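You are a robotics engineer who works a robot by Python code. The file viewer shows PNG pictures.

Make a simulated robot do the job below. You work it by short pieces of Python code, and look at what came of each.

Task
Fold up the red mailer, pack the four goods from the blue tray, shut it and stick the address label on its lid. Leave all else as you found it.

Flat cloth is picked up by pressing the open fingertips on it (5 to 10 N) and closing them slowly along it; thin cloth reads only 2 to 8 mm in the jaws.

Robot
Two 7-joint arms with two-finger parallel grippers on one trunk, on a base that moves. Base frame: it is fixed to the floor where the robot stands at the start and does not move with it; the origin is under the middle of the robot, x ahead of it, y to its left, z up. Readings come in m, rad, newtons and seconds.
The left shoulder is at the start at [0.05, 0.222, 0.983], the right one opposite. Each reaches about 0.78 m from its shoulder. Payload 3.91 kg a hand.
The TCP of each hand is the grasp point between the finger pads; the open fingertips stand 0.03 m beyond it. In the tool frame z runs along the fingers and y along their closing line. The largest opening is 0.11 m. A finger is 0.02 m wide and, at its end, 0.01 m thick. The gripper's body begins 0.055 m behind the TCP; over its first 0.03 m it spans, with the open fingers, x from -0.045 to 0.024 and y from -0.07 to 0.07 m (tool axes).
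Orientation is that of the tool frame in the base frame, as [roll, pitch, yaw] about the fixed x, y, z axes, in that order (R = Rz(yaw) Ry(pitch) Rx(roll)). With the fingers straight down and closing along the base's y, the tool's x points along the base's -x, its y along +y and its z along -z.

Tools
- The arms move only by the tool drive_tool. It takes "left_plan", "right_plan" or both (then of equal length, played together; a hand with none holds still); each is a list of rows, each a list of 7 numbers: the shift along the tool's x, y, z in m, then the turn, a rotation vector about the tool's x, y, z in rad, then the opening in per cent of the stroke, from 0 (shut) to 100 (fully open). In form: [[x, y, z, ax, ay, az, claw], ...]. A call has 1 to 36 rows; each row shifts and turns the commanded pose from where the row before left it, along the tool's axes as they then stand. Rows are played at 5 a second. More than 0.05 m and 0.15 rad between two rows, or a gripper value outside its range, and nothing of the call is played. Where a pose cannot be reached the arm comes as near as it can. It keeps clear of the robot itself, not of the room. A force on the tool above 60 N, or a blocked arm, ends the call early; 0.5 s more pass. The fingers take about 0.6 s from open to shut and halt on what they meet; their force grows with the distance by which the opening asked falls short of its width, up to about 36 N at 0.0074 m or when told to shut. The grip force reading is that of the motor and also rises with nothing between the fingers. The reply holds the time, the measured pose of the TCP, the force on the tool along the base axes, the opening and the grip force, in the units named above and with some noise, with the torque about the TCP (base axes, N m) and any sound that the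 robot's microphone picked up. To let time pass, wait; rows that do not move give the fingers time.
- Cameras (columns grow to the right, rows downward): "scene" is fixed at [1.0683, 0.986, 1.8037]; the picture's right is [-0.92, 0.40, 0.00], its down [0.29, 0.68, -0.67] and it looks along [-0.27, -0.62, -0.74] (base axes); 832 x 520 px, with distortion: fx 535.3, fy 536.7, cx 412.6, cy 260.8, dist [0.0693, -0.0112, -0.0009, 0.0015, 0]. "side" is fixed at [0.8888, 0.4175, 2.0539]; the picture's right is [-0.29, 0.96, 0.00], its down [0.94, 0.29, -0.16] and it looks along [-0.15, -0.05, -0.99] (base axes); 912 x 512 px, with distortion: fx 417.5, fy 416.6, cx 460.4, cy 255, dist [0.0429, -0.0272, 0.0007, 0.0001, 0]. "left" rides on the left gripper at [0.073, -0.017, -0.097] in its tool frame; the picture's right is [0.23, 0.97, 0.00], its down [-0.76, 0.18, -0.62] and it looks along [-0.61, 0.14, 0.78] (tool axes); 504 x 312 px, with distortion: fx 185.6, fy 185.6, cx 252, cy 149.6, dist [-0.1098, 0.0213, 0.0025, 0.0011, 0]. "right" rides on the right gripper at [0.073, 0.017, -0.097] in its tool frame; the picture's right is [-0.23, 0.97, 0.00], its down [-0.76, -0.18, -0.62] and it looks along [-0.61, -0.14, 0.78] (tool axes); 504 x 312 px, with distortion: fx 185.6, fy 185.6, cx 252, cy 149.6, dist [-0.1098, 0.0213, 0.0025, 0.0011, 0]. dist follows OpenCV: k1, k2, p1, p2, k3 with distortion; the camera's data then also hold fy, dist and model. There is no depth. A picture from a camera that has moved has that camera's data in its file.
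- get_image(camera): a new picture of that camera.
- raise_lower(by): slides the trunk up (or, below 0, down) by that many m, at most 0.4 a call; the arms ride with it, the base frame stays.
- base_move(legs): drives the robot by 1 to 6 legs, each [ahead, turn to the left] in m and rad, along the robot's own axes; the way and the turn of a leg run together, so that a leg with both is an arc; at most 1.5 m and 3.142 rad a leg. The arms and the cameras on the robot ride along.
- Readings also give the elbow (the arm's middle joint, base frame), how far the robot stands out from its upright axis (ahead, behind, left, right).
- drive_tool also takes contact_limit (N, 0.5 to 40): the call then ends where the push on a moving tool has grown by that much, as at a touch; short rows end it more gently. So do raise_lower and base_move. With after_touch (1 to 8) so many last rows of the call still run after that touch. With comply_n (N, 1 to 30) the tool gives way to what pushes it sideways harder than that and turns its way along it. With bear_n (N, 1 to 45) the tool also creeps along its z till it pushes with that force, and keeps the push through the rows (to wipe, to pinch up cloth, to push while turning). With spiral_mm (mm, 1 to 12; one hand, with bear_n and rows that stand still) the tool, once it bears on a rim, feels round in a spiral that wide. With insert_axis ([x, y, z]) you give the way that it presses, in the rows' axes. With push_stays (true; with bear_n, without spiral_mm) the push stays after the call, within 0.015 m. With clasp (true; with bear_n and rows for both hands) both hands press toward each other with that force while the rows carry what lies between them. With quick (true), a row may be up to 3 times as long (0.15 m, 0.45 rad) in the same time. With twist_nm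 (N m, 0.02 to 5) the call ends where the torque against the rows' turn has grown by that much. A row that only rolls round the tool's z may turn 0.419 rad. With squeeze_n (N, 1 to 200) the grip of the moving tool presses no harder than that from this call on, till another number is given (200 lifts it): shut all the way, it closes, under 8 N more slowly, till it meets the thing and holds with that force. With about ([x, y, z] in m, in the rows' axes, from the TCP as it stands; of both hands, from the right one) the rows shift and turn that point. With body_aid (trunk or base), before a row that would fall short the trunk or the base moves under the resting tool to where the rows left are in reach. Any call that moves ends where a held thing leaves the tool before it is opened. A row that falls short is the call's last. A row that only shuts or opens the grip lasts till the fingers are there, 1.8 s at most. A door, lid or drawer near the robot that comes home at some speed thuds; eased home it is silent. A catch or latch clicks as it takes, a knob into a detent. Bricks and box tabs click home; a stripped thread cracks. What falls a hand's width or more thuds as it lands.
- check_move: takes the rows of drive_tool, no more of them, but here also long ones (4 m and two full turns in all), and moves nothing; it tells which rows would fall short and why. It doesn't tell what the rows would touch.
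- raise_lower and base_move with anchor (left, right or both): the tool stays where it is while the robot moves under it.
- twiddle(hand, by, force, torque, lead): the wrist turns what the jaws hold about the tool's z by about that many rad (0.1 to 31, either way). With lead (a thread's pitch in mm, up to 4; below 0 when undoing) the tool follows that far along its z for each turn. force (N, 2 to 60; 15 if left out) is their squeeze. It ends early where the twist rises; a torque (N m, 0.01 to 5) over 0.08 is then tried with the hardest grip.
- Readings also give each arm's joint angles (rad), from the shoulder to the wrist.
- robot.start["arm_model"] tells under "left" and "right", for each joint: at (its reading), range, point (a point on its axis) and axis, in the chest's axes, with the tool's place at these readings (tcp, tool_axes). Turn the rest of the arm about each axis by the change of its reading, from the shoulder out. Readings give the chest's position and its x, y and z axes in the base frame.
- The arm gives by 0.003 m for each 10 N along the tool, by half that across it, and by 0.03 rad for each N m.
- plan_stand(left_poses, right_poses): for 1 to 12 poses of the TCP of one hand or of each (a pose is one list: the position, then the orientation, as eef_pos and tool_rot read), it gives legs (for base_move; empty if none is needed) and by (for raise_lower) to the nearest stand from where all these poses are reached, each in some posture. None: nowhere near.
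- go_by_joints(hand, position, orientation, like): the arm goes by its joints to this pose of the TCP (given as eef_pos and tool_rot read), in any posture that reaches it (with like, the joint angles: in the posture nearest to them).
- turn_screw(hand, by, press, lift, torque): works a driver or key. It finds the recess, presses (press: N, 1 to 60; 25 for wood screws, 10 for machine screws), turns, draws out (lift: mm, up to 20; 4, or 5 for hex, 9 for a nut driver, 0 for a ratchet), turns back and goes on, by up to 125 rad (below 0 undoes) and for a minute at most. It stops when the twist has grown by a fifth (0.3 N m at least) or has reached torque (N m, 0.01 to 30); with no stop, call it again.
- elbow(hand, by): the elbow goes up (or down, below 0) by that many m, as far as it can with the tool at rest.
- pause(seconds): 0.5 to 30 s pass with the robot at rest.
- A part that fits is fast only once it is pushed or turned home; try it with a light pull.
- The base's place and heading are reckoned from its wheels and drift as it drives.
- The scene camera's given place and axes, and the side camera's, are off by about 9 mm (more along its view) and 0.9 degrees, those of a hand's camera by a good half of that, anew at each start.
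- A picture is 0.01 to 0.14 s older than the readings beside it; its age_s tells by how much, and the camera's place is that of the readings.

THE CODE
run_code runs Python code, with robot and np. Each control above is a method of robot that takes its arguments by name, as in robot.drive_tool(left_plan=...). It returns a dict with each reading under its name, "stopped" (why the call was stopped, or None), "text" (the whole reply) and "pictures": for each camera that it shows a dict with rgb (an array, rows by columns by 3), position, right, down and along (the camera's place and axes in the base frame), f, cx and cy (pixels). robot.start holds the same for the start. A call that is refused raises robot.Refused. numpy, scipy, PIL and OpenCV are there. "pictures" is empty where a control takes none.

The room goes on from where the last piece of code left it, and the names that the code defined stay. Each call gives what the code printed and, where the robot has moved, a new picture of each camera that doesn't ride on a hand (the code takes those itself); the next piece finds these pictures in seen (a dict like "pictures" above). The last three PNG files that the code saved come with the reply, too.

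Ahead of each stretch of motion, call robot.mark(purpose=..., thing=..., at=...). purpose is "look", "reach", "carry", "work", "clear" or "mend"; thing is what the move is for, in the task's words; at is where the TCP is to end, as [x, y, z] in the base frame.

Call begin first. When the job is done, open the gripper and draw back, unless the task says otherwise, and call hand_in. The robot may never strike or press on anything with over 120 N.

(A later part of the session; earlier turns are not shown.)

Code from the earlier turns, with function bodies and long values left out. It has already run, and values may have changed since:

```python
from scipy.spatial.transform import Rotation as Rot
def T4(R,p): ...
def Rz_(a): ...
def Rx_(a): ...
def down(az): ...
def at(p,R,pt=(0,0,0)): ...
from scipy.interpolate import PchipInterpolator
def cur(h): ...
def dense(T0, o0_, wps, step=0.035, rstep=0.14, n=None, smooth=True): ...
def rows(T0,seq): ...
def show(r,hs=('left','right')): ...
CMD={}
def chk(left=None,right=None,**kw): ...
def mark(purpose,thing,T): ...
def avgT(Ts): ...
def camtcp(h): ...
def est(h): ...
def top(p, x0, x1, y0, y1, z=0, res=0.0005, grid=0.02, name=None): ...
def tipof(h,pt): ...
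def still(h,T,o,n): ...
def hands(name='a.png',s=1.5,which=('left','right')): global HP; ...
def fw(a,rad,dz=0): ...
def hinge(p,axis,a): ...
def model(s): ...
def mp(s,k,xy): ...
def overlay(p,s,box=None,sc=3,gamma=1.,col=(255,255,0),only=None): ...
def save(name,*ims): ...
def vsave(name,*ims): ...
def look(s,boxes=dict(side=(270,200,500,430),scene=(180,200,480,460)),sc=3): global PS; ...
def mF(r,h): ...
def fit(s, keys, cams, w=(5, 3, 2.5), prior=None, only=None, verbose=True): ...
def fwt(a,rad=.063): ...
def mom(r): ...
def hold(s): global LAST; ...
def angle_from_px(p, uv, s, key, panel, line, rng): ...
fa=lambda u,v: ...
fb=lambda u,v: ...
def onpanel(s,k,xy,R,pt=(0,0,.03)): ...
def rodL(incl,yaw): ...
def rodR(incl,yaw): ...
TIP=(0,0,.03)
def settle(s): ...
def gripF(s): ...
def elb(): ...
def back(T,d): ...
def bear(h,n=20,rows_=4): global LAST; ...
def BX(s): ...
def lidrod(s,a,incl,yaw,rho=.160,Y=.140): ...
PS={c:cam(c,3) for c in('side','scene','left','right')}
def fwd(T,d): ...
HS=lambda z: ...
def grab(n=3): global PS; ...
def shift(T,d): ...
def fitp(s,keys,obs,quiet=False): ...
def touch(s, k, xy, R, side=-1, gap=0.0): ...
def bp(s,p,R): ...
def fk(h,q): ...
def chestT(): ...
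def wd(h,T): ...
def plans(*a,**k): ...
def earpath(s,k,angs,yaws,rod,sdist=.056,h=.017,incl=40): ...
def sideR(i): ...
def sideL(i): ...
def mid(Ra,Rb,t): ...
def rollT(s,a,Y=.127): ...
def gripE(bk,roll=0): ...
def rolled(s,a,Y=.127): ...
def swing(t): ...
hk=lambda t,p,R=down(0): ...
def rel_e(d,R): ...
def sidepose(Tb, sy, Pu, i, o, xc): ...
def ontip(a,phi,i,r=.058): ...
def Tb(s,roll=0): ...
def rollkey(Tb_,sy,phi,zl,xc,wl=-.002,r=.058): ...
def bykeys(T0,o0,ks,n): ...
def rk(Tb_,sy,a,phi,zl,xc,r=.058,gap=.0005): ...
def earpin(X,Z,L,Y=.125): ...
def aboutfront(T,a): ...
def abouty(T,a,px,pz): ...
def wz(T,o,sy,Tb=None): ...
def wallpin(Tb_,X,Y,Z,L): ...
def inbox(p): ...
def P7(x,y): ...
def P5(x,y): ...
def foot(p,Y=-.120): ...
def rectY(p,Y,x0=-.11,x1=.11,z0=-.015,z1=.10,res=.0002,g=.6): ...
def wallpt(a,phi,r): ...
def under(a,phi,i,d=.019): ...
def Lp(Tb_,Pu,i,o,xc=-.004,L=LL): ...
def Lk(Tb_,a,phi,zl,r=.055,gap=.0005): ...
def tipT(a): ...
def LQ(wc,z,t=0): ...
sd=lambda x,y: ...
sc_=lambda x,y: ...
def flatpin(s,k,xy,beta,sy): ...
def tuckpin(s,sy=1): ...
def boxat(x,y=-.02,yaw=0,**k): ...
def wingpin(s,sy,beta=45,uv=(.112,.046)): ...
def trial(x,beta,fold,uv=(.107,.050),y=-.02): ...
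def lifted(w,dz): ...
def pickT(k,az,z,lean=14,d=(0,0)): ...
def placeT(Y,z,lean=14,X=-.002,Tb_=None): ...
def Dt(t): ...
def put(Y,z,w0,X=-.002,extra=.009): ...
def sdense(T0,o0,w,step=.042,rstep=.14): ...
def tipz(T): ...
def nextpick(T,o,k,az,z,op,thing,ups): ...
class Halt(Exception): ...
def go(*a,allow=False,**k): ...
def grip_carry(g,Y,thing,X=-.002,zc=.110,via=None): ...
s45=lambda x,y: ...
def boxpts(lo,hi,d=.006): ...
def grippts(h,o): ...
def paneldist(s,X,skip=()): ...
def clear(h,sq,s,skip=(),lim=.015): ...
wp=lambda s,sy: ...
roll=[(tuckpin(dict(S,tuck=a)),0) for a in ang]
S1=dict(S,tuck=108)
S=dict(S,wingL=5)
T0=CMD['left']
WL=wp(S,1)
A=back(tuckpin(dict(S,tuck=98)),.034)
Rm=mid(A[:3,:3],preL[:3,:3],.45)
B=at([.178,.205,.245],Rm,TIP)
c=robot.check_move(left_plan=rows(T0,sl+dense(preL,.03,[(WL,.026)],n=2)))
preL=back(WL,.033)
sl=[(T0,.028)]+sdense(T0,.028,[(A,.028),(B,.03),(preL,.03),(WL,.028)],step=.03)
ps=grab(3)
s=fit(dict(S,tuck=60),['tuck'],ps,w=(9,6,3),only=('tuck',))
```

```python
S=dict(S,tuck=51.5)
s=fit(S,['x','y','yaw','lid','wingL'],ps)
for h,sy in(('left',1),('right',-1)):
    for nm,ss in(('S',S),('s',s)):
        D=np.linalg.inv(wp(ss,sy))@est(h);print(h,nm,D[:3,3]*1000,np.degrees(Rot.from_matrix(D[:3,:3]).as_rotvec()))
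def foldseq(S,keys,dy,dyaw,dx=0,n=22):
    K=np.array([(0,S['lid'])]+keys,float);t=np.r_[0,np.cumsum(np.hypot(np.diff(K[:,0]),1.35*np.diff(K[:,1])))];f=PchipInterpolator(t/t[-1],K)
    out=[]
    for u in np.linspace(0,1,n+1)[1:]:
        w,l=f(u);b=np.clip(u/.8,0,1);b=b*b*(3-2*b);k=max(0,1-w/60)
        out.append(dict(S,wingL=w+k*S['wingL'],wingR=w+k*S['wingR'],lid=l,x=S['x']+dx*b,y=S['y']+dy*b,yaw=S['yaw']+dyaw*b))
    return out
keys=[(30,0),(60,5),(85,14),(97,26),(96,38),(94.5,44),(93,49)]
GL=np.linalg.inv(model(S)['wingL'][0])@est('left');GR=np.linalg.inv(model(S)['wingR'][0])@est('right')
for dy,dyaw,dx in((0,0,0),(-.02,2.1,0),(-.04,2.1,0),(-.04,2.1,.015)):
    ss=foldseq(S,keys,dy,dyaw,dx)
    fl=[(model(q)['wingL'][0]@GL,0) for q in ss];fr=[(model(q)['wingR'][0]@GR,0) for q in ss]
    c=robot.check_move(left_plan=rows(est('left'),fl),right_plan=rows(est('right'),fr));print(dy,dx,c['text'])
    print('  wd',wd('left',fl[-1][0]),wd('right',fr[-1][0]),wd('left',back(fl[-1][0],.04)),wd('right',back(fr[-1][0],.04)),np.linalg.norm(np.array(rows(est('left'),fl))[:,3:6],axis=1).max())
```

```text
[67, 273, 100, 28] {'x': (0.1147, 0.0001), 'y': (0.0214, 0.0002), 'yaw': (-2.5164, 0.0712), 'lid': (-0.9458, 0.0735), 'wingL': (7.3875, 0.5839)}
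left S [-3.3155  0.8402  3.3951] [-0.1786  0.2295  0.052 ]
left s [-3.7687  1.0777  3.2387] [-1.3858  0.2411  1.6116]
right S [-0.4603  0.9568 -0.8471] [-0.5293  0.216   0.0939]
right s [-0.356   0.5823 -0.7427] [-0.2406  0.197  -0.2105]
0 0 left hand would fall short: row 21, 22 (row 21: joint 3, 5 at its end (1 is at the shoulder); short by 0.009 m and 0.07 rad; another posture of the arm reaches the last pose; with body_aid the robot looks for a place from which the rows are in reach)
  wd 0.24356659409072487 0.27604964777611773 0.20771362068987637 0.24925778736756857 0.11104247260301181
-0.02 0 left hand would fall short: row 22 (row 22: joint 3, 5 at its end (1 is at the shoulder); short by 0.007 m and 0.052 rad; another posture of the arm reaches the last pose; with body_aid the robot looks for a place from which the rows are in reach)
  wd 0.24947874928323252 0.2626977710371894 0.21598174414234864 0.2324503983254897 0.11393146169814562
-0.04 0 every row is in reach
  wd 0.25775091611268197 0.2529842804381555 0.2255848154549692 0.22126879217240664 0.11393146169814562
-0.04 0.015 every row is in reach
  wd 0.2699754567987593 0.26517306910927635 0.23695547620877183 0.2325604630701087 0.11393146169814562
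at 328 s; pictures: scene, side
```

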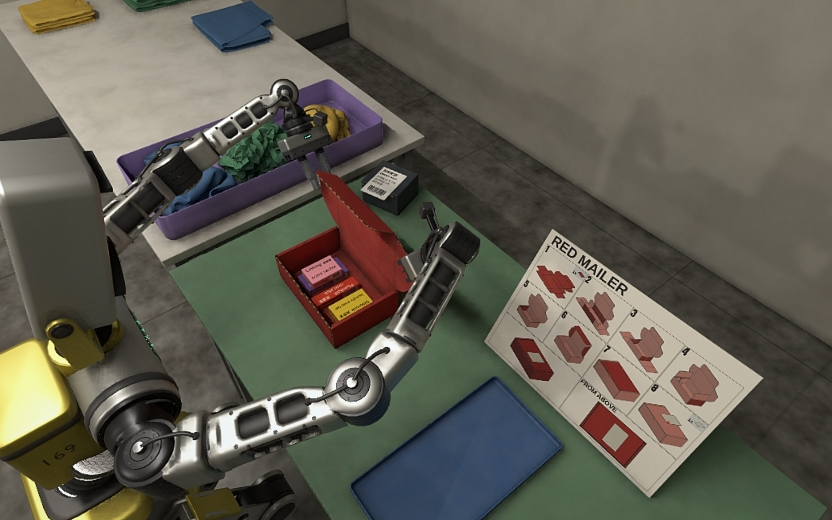

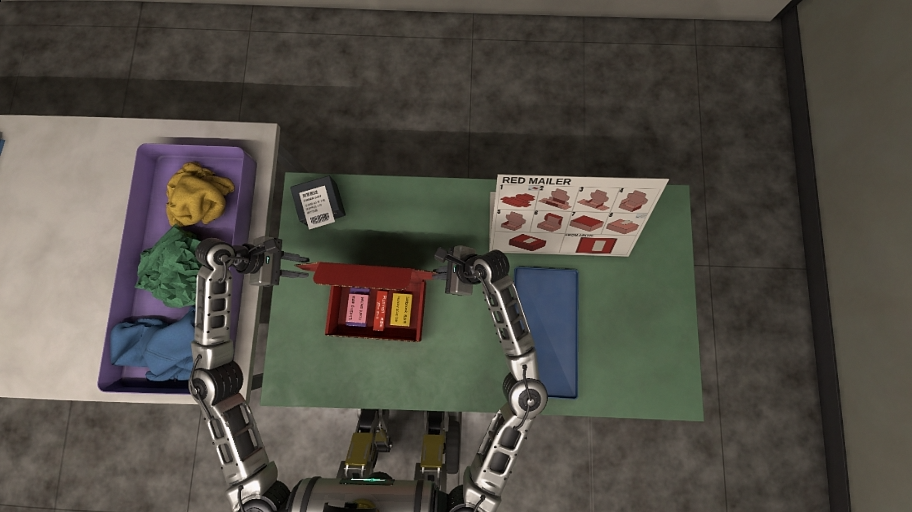

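```python
def foldseq(S,keys,dy,dyaw,dx=0,n=20):
    K=np.array([(0,S['lid'])]+keys,float);t=np.r_[0,np.cumsum(np.hypot(np.diff(K[:,0]),1.35*np.diff(K[:,1])))];f=PchipInterpolator(t/t[-1],K)
    out=[];sm=lambda b:(lambda c:c*c*(3-2*c))(np.clip(b,0,1))
    for u in np.linspace(0,1,n+1)[1:]:
        w,l=f(u);b=sm(u/.9);k=max(0,1-w/60)
        out.append(dict(S,wingL=w+k*S['wingL'],wingR=w+k*S['wingR'],lid=l,x=S['x']+dx*sm((u-.15)/.8),y=S['y']+dy*b,yaw=S['yaw']+dyaw*b))
    return out
keys=[(30,0),(60,5),(85,14),(97,26),(96,38),(94.5,45),(93,51)]
ss=foldseq(S,keys,-.04,2.1,.028)
TL0=est('left');TR0=est('right')
# grips: keep the jaws' mid-plane on the wing's plane
def flatgrip(sy,T_):
    k='wingL' if sy>0 else 'wingR';D=np.linalg.inv(wp(S,sy))@T_;E=T4(Rot.from_rotvec([0,Rot.from_matrix(D[:3,:3]).as_rotvec()[1],0]).as_matrix(),[D[0,3],0,D[2,3]])
    return np.linalg.inv(model(S)[k][0])@wp(S,sy)@E
GL=flatgrip(1,TL0);GR=flatgrip(-1,TR0)
fl=[(model(q)['wingL'][0]@GL,0) for q in ss];fr=[(model(q)['wingR'][0]@GR,0) for q in ss]
c=robot.check_move(left_plan=rows(TL0,fl+[(back(fl[-1][0],.042),.02)]),right_plan=rows(TR0,fr+[(back(fr[-1][0],.042),.02)]));print(c['text'])
clear('left',[(a,.003) for a,_ in fl],ss,skip=('wingL',),lim=.012);clear('right',[(a,.003) for a,_ in fr],ss,skip=('wingR',),lim=.012)
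print(np.linalg.norm(np.array(rows(TL0,fl))[:,3:6],axis=1).max(),np.linalg.norm(np.array(rows(TL0,fl))[:,:3],axis=1).max())
for i,q in enumerate(ss):
    M=model(q);Bi=np.linalg.inv(BX(q));P=np.array(M['wingR'][1]);Q=np.vstack([np.linspace(a,b,20) for a,b in zip(P,P[1:])]);X=(Bi@M['wingR'][0]@np.c_[Q,np.zeros(len(Q)),np.ones(len(Q))].T).T
    low=X[:,2]<.083
    print(i,round(q['wingR'],1),round(q['lid'],1),'wing below rim: n',low.sum(),'outermost y',np.abs(X[low,1]).max().round(4) if low.any() else '',round(wd('left',fl[i][0]),3),round(wd('right',fr[i][0]),3))
```

```text
left hand would fall short: row 20 (row 20: joint 3, 5 at its end (1 is at the shoulder); short by 0.006 m and 0.035 rad; another posture of the arm reaches the last pose; with body_aid the robot looks for a place from which the rows are in reach)
right hand would fall short: row 20 (row 20: joint 3, 5 at its end (1 is at the shoulder); short by 0.004 m and 0.017 rad; another posture of the arm reaches the last pose; with body_aid the robot looks for a place from which the rows are in reach)
0.1276323899122394 0.013287580626759821
0 7.9 -0.9 wing below rim: n 5 outermost y 0.1201 0.548 0.529
1 15.0 -0.7 wing below rim: n 5 outermost y 0.1201 0.527 0.508
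2 22.0 -0.4 wing below rim: n 5 outermost y 0.1199 0.505 0.487
3 29.0 -0.1 wing below rim: n 5 outermost y 0.1198 0.484 0.467
4 35.9 0.5 wing below rim: n 5 outermost y 0.1196 0.464 0.448
5 42.9 1.4 wing below rim: n 5 outermost y 0.1193 0.442 0.43
6 49.8 2.7 wing below rim: n 6 outermost y 0.1195 0.421 0.411
7 56.6 4.2 wing below rim: n 6 outermost y 0.1192 0.402 0.395
8 63.3 5.8 wing below rim: n 7 outermost y 0.1191 0.385 0.381
9 70.2 7.7 wing below rim: n 9 outermost y 0.1191 0.368 0.368
10 76.8 10.1 wing below rim: n 12 outermost y 0.119 0.354 0.356
11 82.8 12.8 wing below rim: n 21 outermost y 0.1189 0.343 0.346
12 88.2 16.0 wing below rim: n 23 outermost y 0.1175 0.333 0.336
13 93.7 20.2 wing below rim: n 28 outermost y 0.117 0.323 0.325
14 96.9 24.9 wing below rim: n 38 outermost y 0.117 0.312 0.312
15 96.8 29.9 wing below rim: n 45 outermost y 0.117 0.299 0.297
16 96.3 35.3 wing below rim: n 53 outermost y 0.117 0.288 0.285
17 95.5 40.6 wing below rim: n 66 outermost y 0.117 0.282 0.277
18 94.3 45.8 wing below rim: n 81 outermost y 0.117 0.28 0.275
19 93.0 51.0 wing below rim: n 85 outermost y 0.117 0.283 0.278
at 328 s; pictures: scene, side
```

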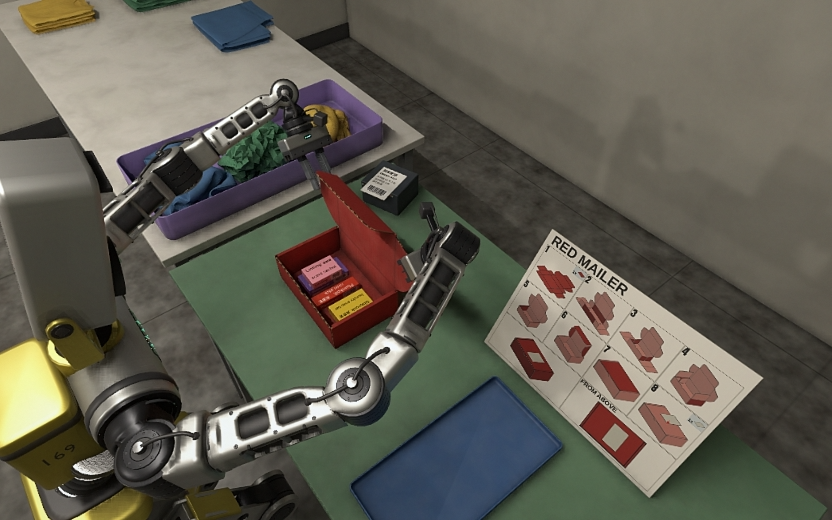

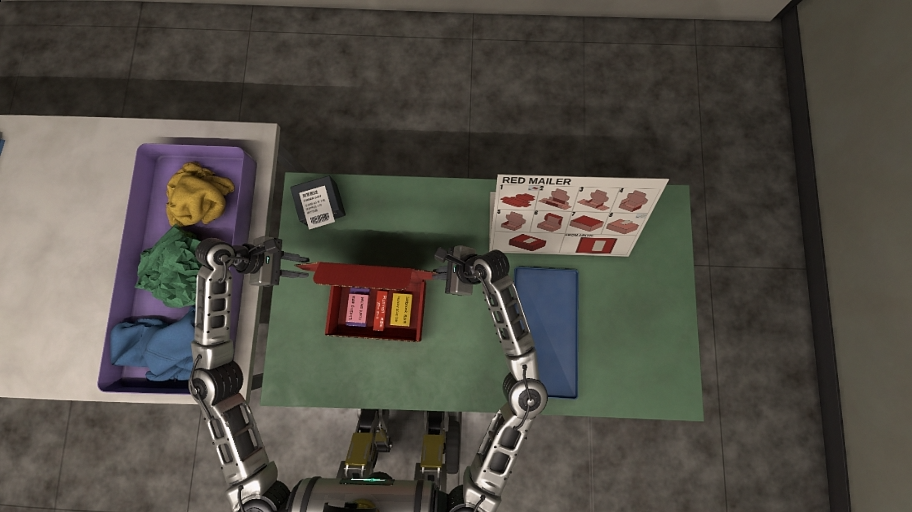

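```python
for keys in ([(30,-.5),(60,1),(85,5),(96,13),(97,26),(96,38),(94.5,44),(93,49)],[(30,-1),(60,0),(85,3),(96,10),(97,24),(96,38),(94.5,44),(93,49)]):
  for dx in(.015,.028):
    ss=foldseq(S,keys,-.04,2.1,dx,22)
    fl=[(model(q)['wingL'][0]@GL,0) for q in ss];fr=[(model(q)['wingR'][0]@GR,0) for q in ss]
    c=robot.check_move(left_plan=rows(TL0,fl+[(back(fl[-1][0],.042),.02)]),right_plan=rows(TR0,fr+[(back(fr[-1][0],.042),.02)]));print(dx,c['text'])
    print([round(wd('left',a),3) for a,_ in fl][8:],np.linalg.norm(np.array(rows(TL0,fl))[:,3:6],axis=1).max())
clear('left',[(a,.003) for a,_ in fl],ss,skip=('wingL',),lim=.012);clear('right',[(a,.003) for a,_ in fr],ss,skip=('wingR',),lim=.012)
```

```text
0.015 every row is in reach
[0.409, 0.397, 0.387, 0.38, 0.373, 0.361, 0.345, 0.325, 0.306, 0.291, 0.28, 0.272, 0.268, 0.27] 0.12540128131095513
0.028 every row is in reach
[0.412, 0.401, 0.392, 0.386, 0.38, 0.368, 0.354, 0.335, 0.317, 0.302, 0.291, 0.283, 0.28, 0.281] 0.12540128131095513
0.015 every row is in reach
[0.412, 0.401, 0.393, 0.388, 0.381, 0.368, 0.35, 0.328, 0.308, 0.292, 0.28, 0.272, 0.268, 0.27] 0.12784038009944107
0.028 every row is in reach
[0.415, 0.405, 0.398, 0.394, 0.388, 0.376, 0.358, 0.338, 0.318, 0.303, 0.291, 0.284, 0.28, 0.281] 0.12784038009944107
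at 328 s; pictures: scene, side
```

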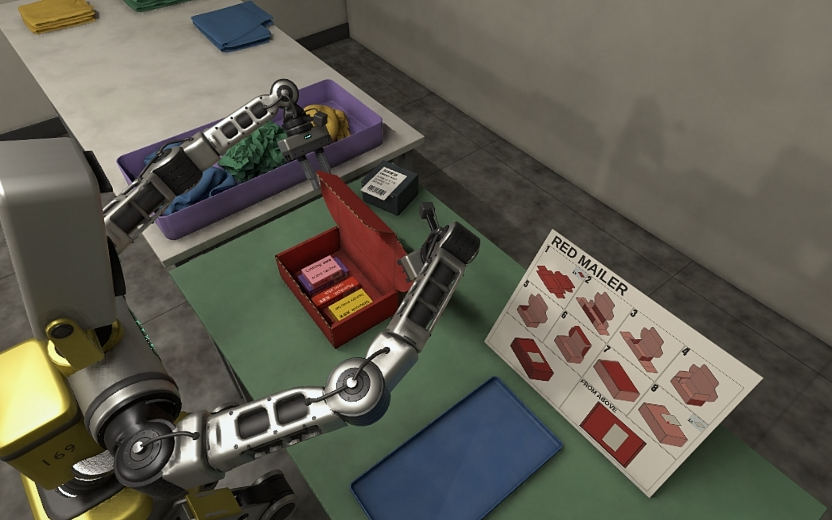

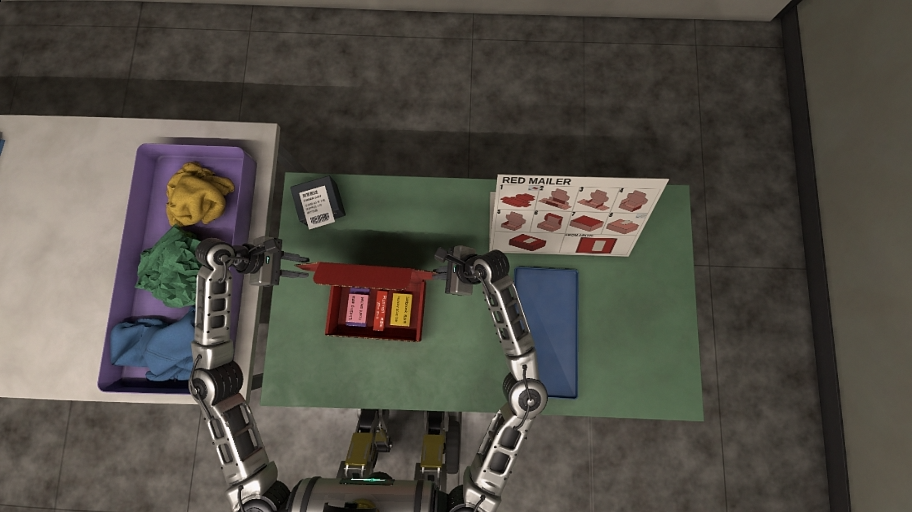

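```python
print([(round(q['wingR']),round(q['lid'])) for q in ss])
TLg=model(S)['wingL'][0]@GL
mark('work','wings of the mailer lid',fl[14][0])
try:
    r=go(left=[(TLg,.012),(TLg,0)],raw=True,start={'left':TL0},squeeze_n=200)
    assert .0012<r['left_opening']<.004
    r=go(left=fl[:15],right=fr[:15],raw=True,start={'left':TLg,'right':TR0})
except Halt as e: print('HALT',e)
ps=grab(3);q=ss[14]
save('a.png',overlay(PS['left'],q,None,2),overlay(PS['right'],q,None,2))
save('b.png',overlay(PS['scene'],q,(250,140,500,380),4))
```

```text
[(8, -1), (15, -1), (21, -1), (28, -1), (35, -1), (42, -1), (49, -1), (56, 0), (63, 0), (70, 1), (77, 1), (83, 3), (90, 5), (95, 8), (96, 13), (97, 18), (97, 24), (97, 29), (96, 34), (96, 39), (95, 44), (93, 49)]
t 328.6 stopped: None {"left joints allow a turn about the tool's z of": [1.745, -4.189], 'stops so far': '2, the hardest at 82 N'}
  left p [0.2095 0.2016 0.207 ] z [-0.008 -0.587 -0.81 ] F [-0.3 -0.1 -0.6] M [-0.06 -0.15  0.02] op 0.0021 36.4 q [ 1.66  0.47 -1.15  0.61 -1.26  1.78 -1.23] 
   err left [ 3.0059  0.8809 -0.212 ] mm 0.17 deg; rows 2
t 332.1 stopped: None {"left joints allow a turn about the tool's z of": [4.712, -2.094], "right joints allow a turn about the tool's z of": [1.92, -4.712], 'stops so far': '2, the hardest at 82 N'}
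  left p [0.1343 0.0983 0.1951] z [ 0.73   0.067 -0.68 ] F [ 1.3  2.6 -0.7] M [0.04 0.03 0.08] op 0.0022 36.7 q [ 1.7   0.61 -1.44  1.95 -2.21  1.59  1.4 ] 
  right p [ 0.1271 -0.1215  0.1992] z [ 0.729 -0.065 -0.682] F [-1.6 -0.9  3.2] M [0.01 0.07 0.01] op 0.0019 35.6 q [ 2.13  0.54 -1.91  1.95 -1.97  1.3   1.62] 
   err left [2.8804 1.7256 3.1339] mm 0.32 deg; rows 15
   err right [-1.9016  1.1363  2.2547] mm 0.39 deg; rows 15
at 332 s; pictures: scene, side, b.png
```

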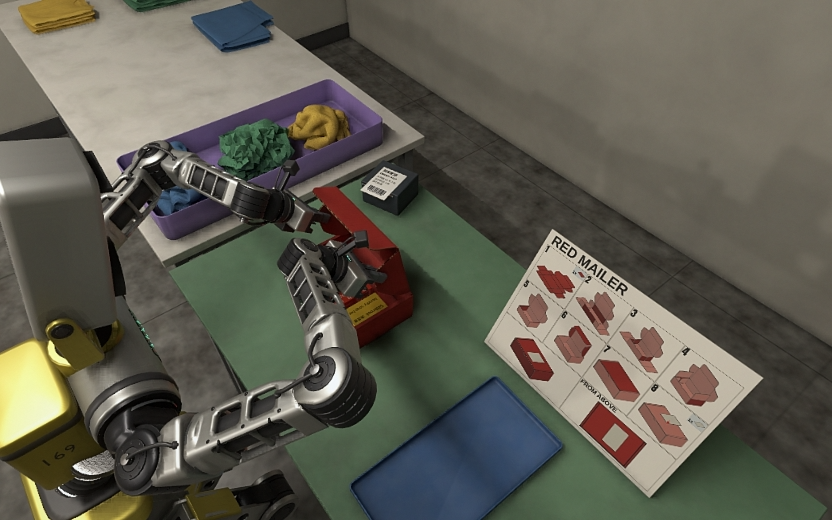

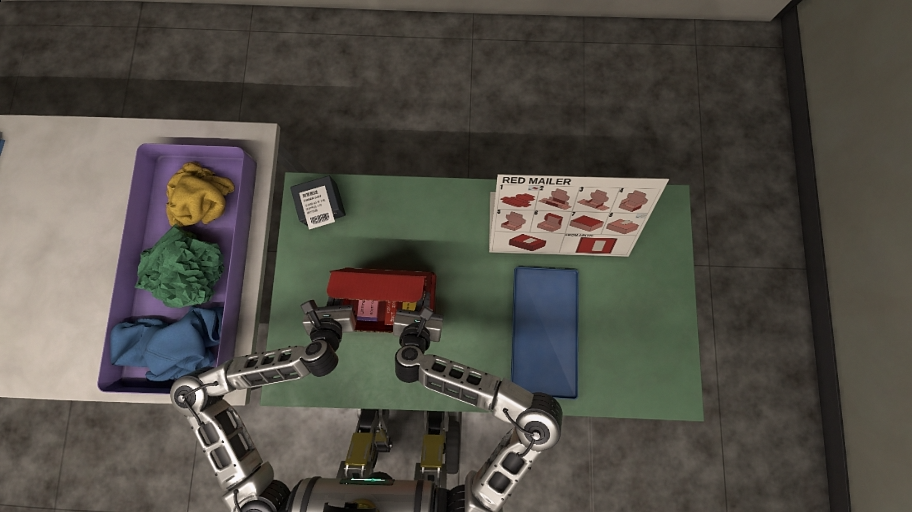

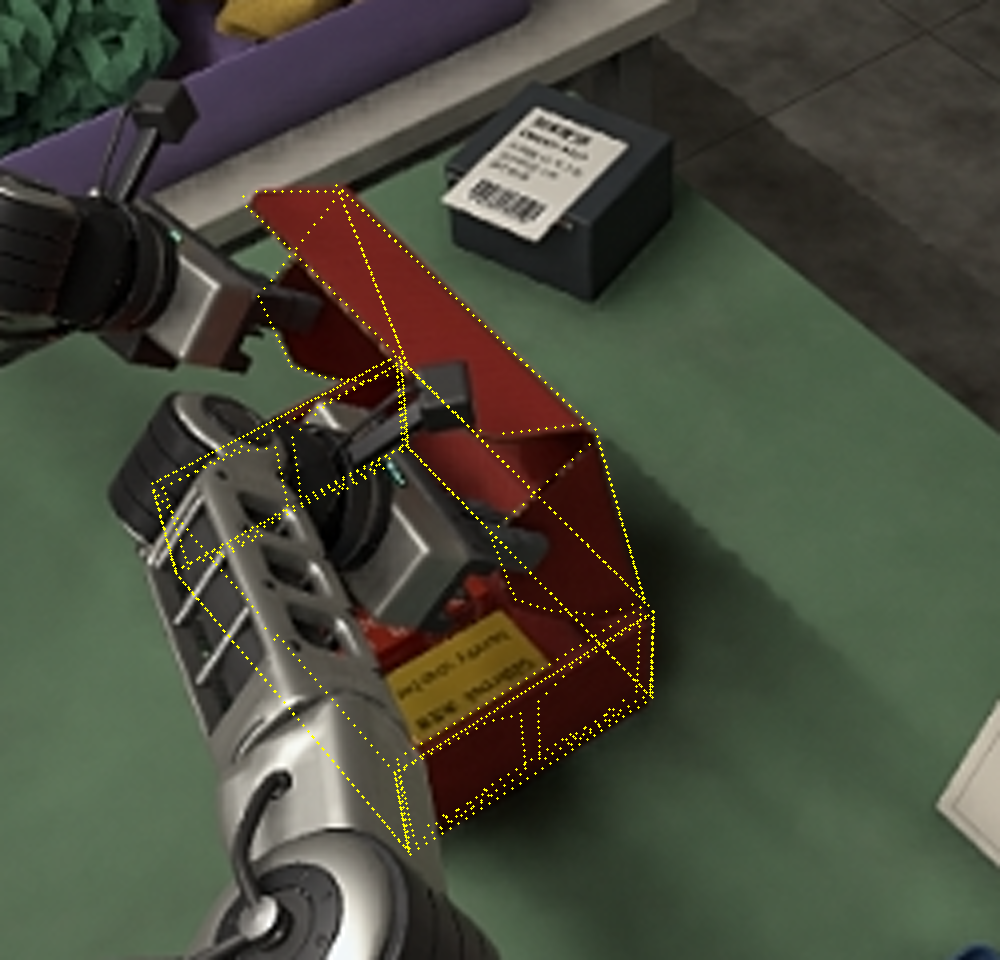

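```python
save('a.png',overlay(PS['left'],None,None,2.5,gamma=.7))
save('b.png',overlay(PS['right'],None,None,2.5,gamma=.7))
s=fit(q,['x','y','yaw','lid','tuck'],ps);print({k:round(v,4) for k,v in q.items()})
for h,G,k in(('left',GL,'wingL'),('right',GR,'wingR')):
    D=np.linalg.inv(model(q)[k][0]@G)@est(h);print(h,D[:3,3]*1000,np.degrees(Rot.from_matrix(D[:3,:3]).as_rotvec()))
c=robot.check_move(left_plan=rows(CMD['left'],fl[15:]),right_plan=rows(CMD['right'],fr[15:]));print(c['text'])
```

```text
[31, 150, 47, 149] {'x': (0.132, 0.0004), 'y': (-0.0132, 0.0002), 'yaw': (-1.5233, 0.0764), 'lid': (12.1601, 0.1421), 'tuck': (53.6069, 0.5112)}
{'x': np.float64(0.1335), 'y': np.float64(-0.0131), 'yaw': np.float64(-0.3104), 'front': 89.0816, 'back': 88.3, 'lid': np.float64(12.8145), 'tuck': 51.5, 'wingL': np.float64(96.4006), 'wingR': np.float64(96.4006), 'earFL': 90, 'earFR': 90, 'earBL': 90, 'earBR': 90, 'outL': 90, 'outR': 90, 'inL': 180, 'inR': 180}
left [ 3.5112 -1.0672 -0.1572] [ 0.3627 -0.0675 -0.0546]
right [-0.5327 -0.4753 -2.9777] [ 0.2853 -0.2902 -0.1793]
every row is in reach
at 332 s; pictures: scene, side, a.png, b.png
```

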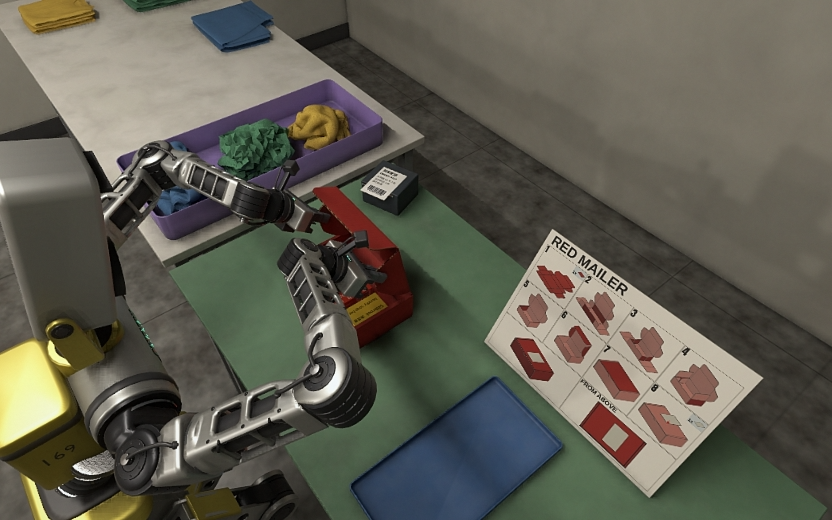

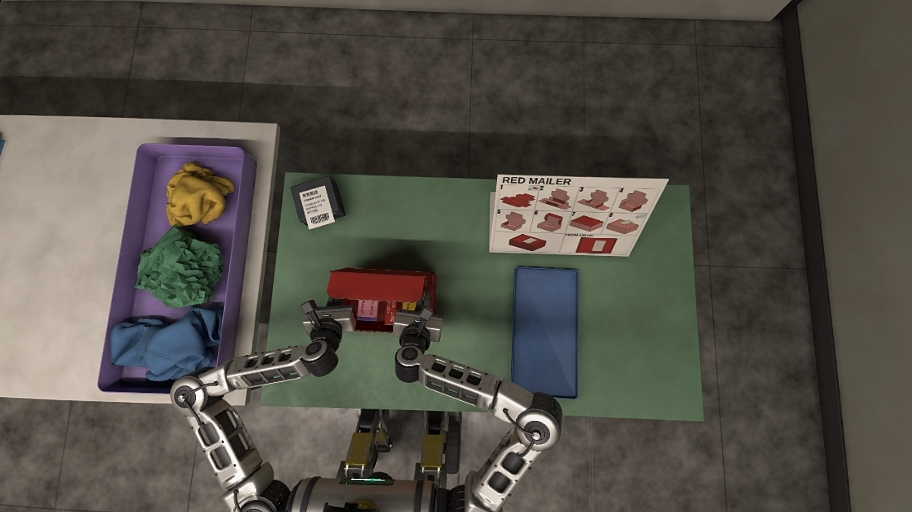

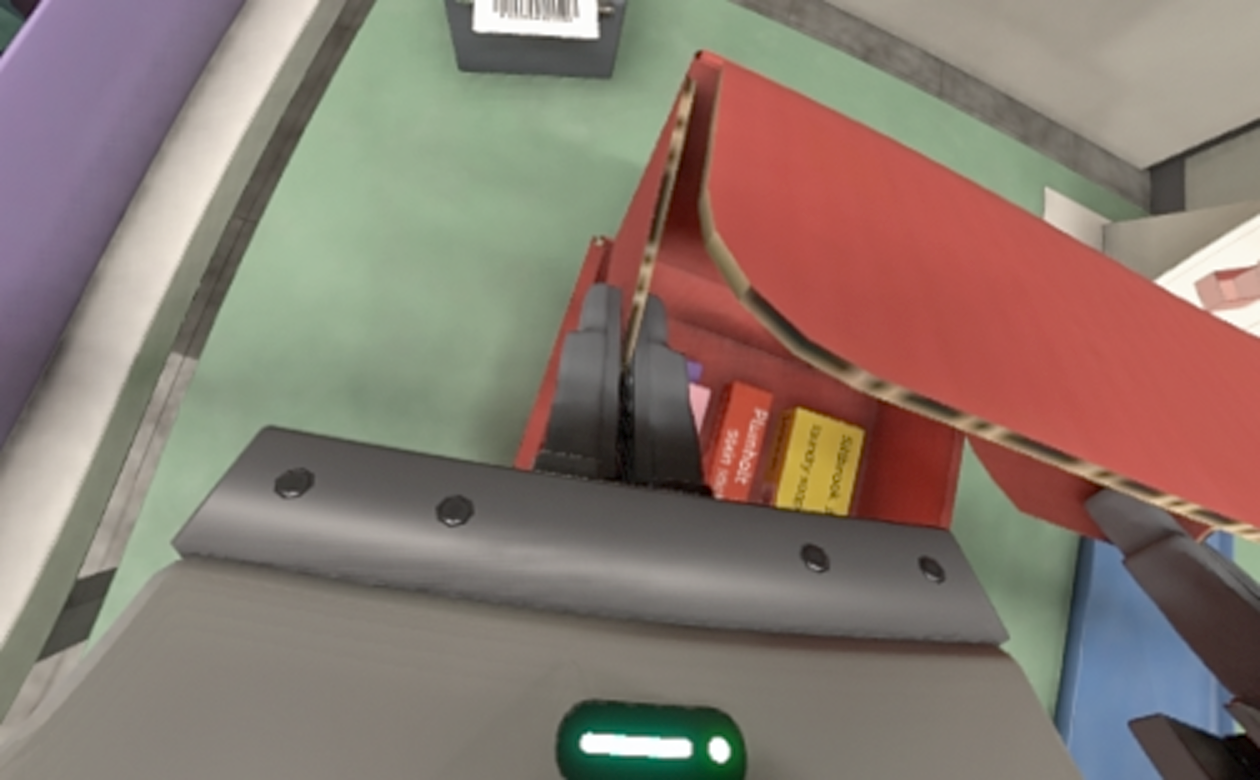

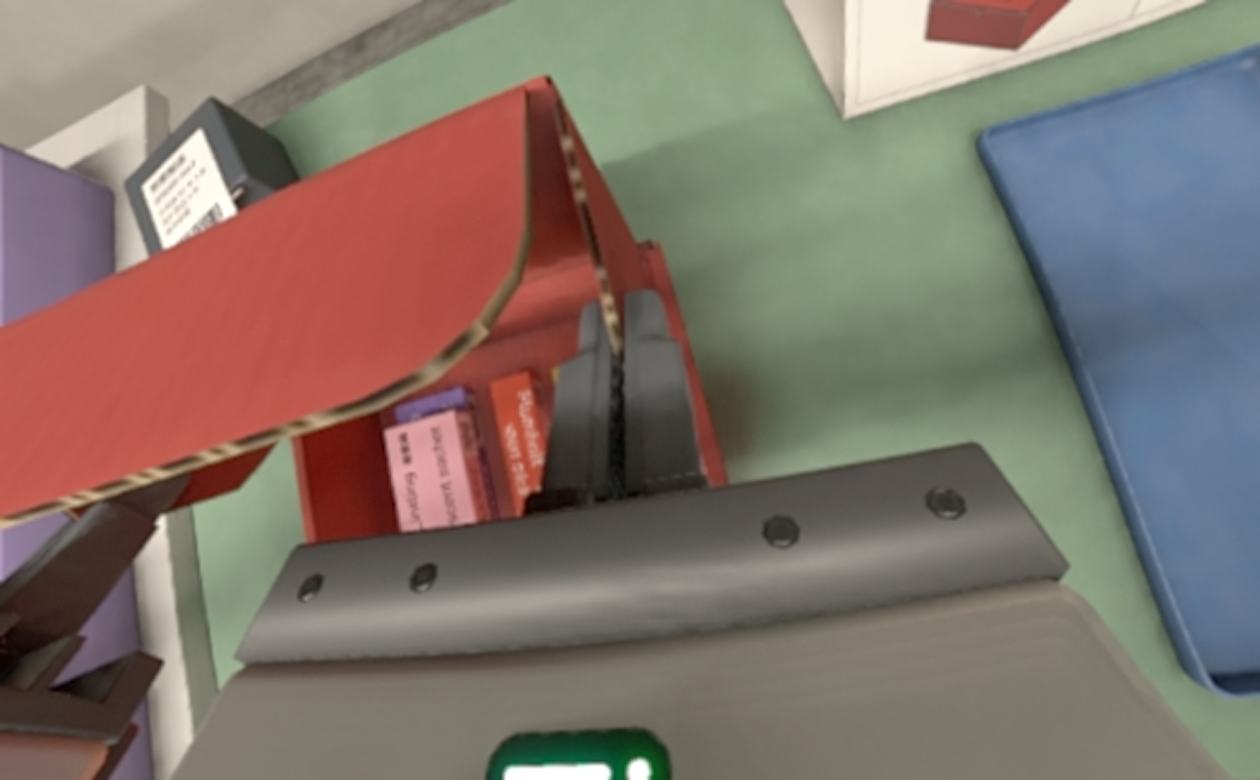

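```python
mark('work','lid of the mailer',fl[-1][0])
try:
    r=go(left=fl[15:],right=fr[15:],raw=True)
except Halt as e: print('HALT',e)
ps=grab(3);q=ss[-1]
s=fit(q,['x','y','yaw','lid','tuck'],ps)
save('a.png',overlay(PS['left'],s,None,2.5,gamma=.7))
save('c.png',overlay(PS['right'],s,None,2.5,gamma=.7))
save('b.png',overlay(PS['scene'],s,(250,160,500,400),4,gamma=.7))
for h,G,k in(('left',GL,'wingL'),('right',GR,'wingR')):
    D=np.linalg.inv(model(q)[k][0]@G)@est(h);print(h,D[:3,3]*1000,np.degrees(Rot.from_matrix(D[:3,:3]).as_rotvec()))
```

```text
t 334.1 stopped: None {"left joints allow a turn about the tool's z of": [0.0, 0.0], "right joints allow a turn about the tool's z of": [0.349, -5.585], 'stops so far': '2, the hardest at 82 N'}
  left p [0.0878 0.0925 0.1163] z [ 0.994  0.037 -0.107] F [1.  5.  0.3] M [-0.12 -0.18  0.12] op 0.0022 36.2 q [ 2.12  0.14 -2.56  2.27 -2.87  1.66  2.66] 
  right p [ 0.0827 -0.1324  0.1211] z [ 0.993 -0.038 -0.11 ] F [-0.1 -4.5  3.3] M [ 0.15 -0.11 -0.09] op 0.0019 35.8 q [ 2.13  0.16 -2.56  2.3  -2.87  1.66  2.65] 
   err left [-0.333  -2.0526 -0.729 ] mm 0.55 deg; rows 7
   err right [-1.5986  0.1304  0.7403] mm 0.53 deg; rows 7
[60, 131, 53, 106] {'x': (0.1403, 0.0002), 'y': (-0.0226, 0.0002), 'yaw': (0.6387, 0.1296), 'lid': (49.3249, 0.1606), 'tuck': (54.6796, 0.972)}
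left [-0.4678  2.3996 -0.7331] [ 0.4314  0.3657 -0.1164]
right [ 0.4224 -0.0235 -0.8866] [-0.3385  0.2381  0.1893]
at 334 s; pictures: scene, side, a.png, c.png, b.png
```

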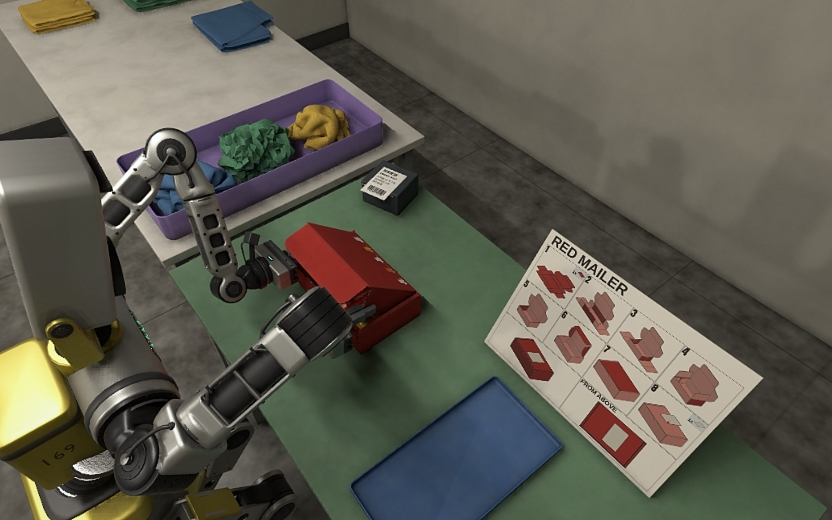

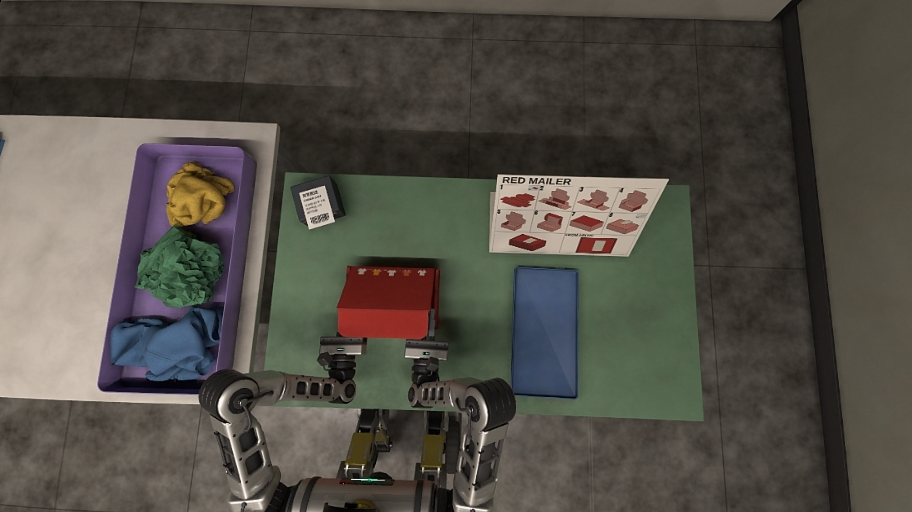

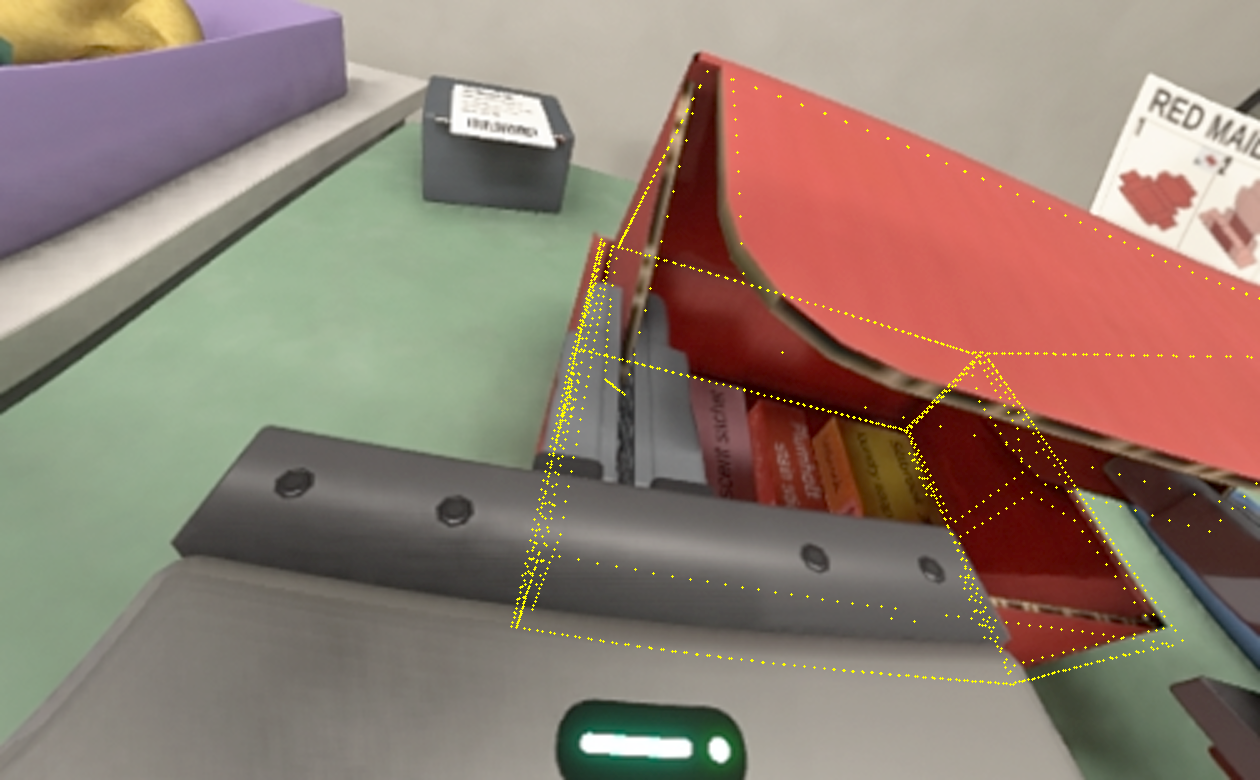

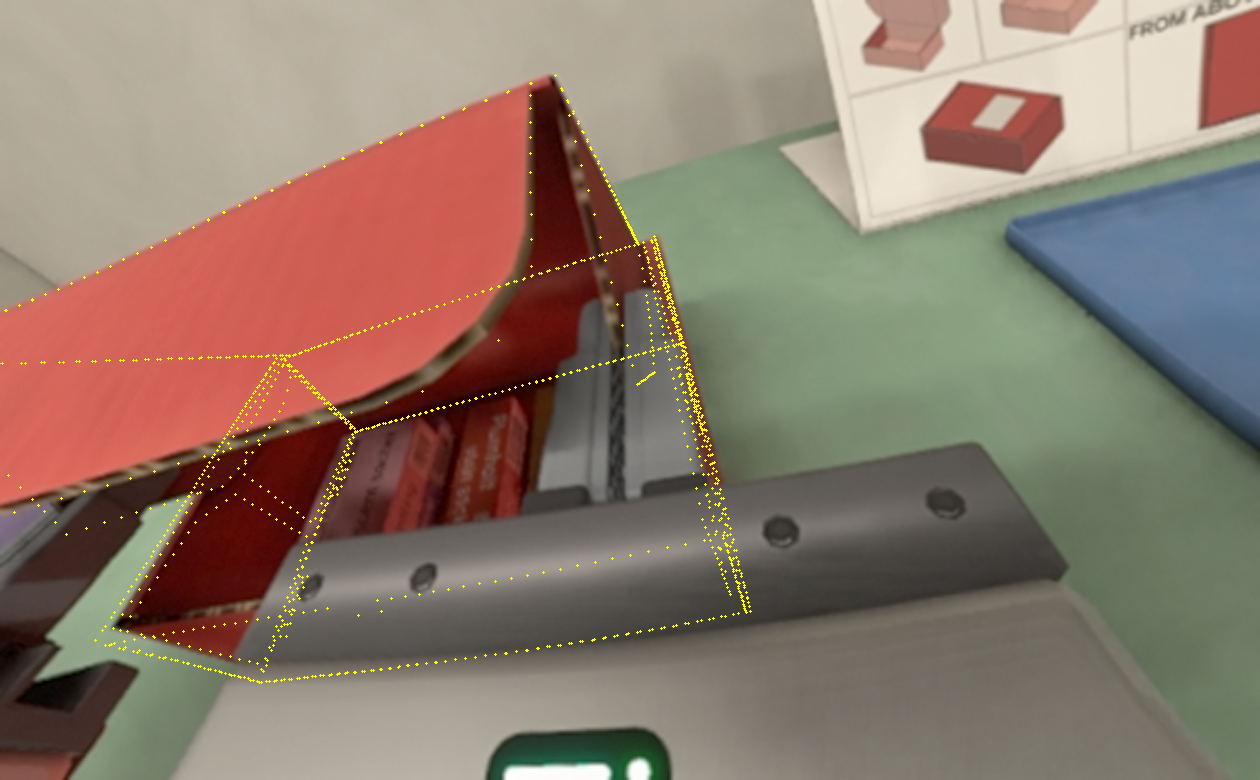

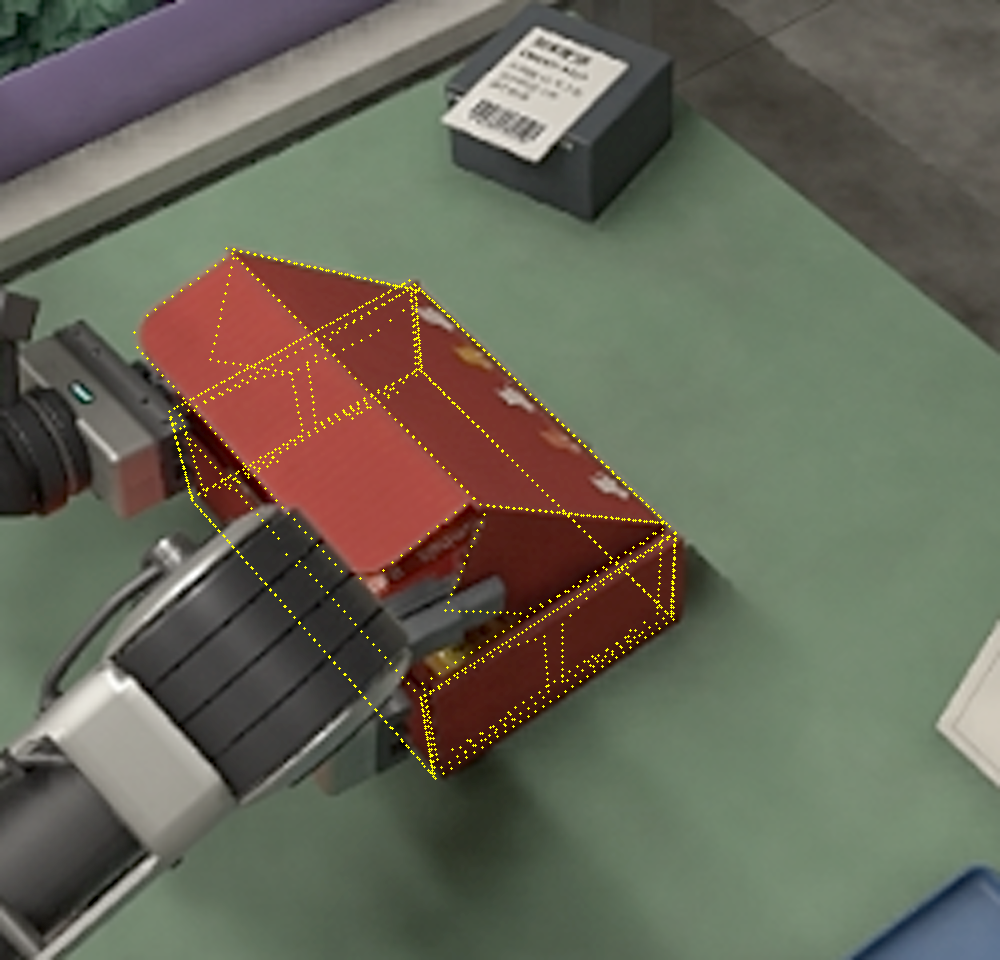

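```python
SQ=dict(q,x=.1410,y=-.0205,yaw=.2,lid=49.2,tuck=52.5,wingL=91,wingR=93)
Bq=BX(SQ);bp=lambda x,y,z:(Bq@np.array([x,y,z,1.]))[:3]
def Rp(p,yaw=0):
    p=np.radians(p);z=np.array([np.cos(p),0,-np.sin(p)]);x=np.array([np.sin(p),0,np.cos(p)]);return Rz_(yaw)@np.c_[x,np.cross(z,x),z]
T0=est('left');print(np.linalg.inv(Bq)@T0@[0,0,.03,1])
UL=.078;YL=.035;RLid=Rp(80,0)
lidT=lambda s,gap=0,u=None,y=None:touch(s,'lid',(.1615+(u or UL),YL if y is None else y),RLid,-1,gap)
E=lidT(SQ,.001)
w=[(back(T0,.04),.016),(at(bp(-.082,.15,.135),Rp(20,-8),TIP),.02),(at(bp(-.06,.155,.19),Rp(45,-10),TIP),.03),(at(bp(-.005,.10,.195),Rp(70,-3),TIP),.045),(lidT(SQ,.014),.05),(E,.05,.012)]
sl=[(T0,.016)]+sdense(T0,.016,w,step=.032)
clear('left',sl,SQ,lim=.012)
print(len(sl),[round(wd('left',a),3) for a,_ in sl])
c=robot.check_move(left_plan=rows(T0,sl));print(c['text'])
```

```text
[-0.0233  0.1138  0.1135  1.    ]
  left 0 ['finger-wingL 4']
  left 1 ['finger-wingL 4']
  left 8 ['finger-tuck 2']
  left 9 ['finger-lid 2']
  left 14 ['finger-lid 1']
15 [0.284, 0.255, 0.227, 0.202, 0.202, 0.225, 0.263, 0.302, 0.349, 0.401, 0.449, 0.485, 0.517, 0.534, 0.524]
left hand would fall short: row 4, 5 (row 4: joint 3, 4, 5 at its end (1 is at the shoulder); short by 0.031 m and 0.14 rad; another posture of the arm reaches the last pose; with body_aid the robot looks for a place from which the rows are in reach)
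at 334 s; pictures: scene, side
```

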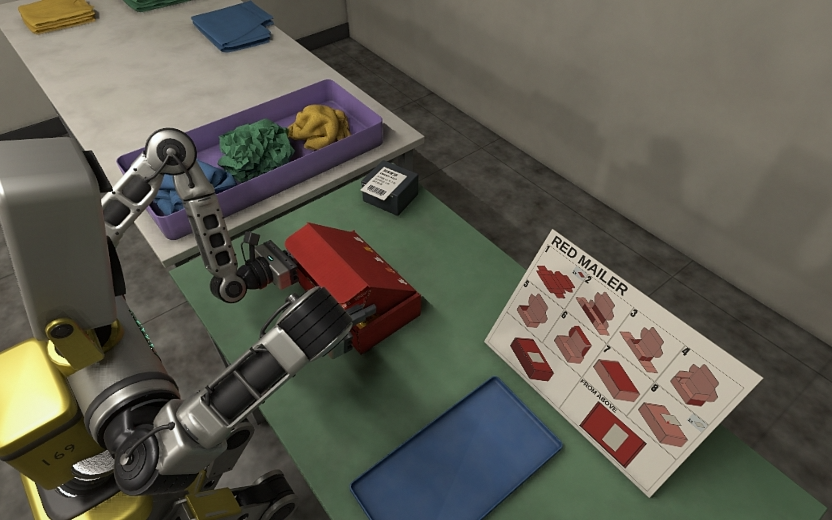

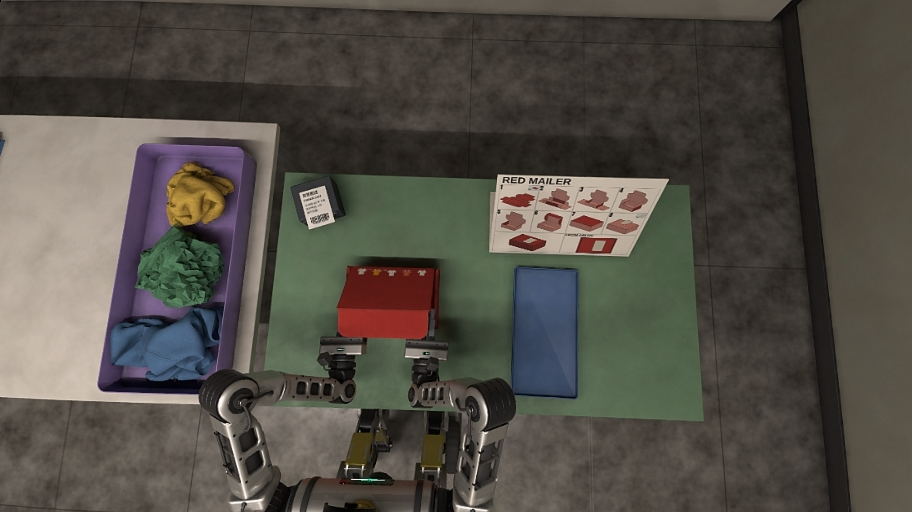

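```python
w=[(back(T0,.038),.016),(at(bp(-.064,.145,.118),Rp(20,3),TIP),.016),(at(bp(-.042,.172,.135),Rp(38,2),TIP),.018),(at(bp(.005,.165,.175),Rp(60,0),TIP),.025),(at(bp(.032,.10,.178),Rp(76,0),TIP),.045),(lidT(SQ,.012),.05),(E,.05,.012)]
sl=[(T0,.016)]+sdense(T0,.016,w,step=.032)
clear('left',sl,SQ,lim=.014)
print(len(sl),[round(wd('left',a),3) for a,_ in sl])
c=robot.check_move(left_plan=rows(T0,sl));print(c['text'])
for a,_ in sl: print((np.linalg.inv(Bq)@a@[0,0,.03,1])[:3])
```

```text
left 0 ['finger-wingL 4']
  left 1 ['finger-wingL 4']
  left 2 ['finger-wingL 3']
  left 3 ['finger-wingL 10']
  left 5 ['body-tuck 12']
  left 6 ['body-tuck 11']
  left 13 ['finger-lid 13']
  left 14 ['finger-lid 1']
15 [0.284, 0.254, 0.242, 0.231, 0.235, 0.258, 0.292, 0.338, 0.386, 0.427, 0.47, 0.503, 0.521, 0.533, 0.524]
every row is in reach
[-0.0233  0.1138  0.1135]
[-0.0588  0.1125  0.1167]
[-0.0625  0.1222  0.1172]
[-0.0639  0.1442  0.1179]
[-0.0592  0.1594  0.1225]
[-0.0469  0.1708  0.1312]
[-0.0335  0.1715  0.1431]
[-0.0158  0.1694  0.1607]
[0.0014 0.1661 0.1738]
[0.0151 0.1532 0.1767]
[0.027  0.1211 0.1781]
[0.0345 0.0898 0.1767]
[0.0411 0.0546 0.1629]
[0.0438 0.035  0.1474]
[0.0363 0.035  0.1389]
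at 334 s; pictures: scene, side
```

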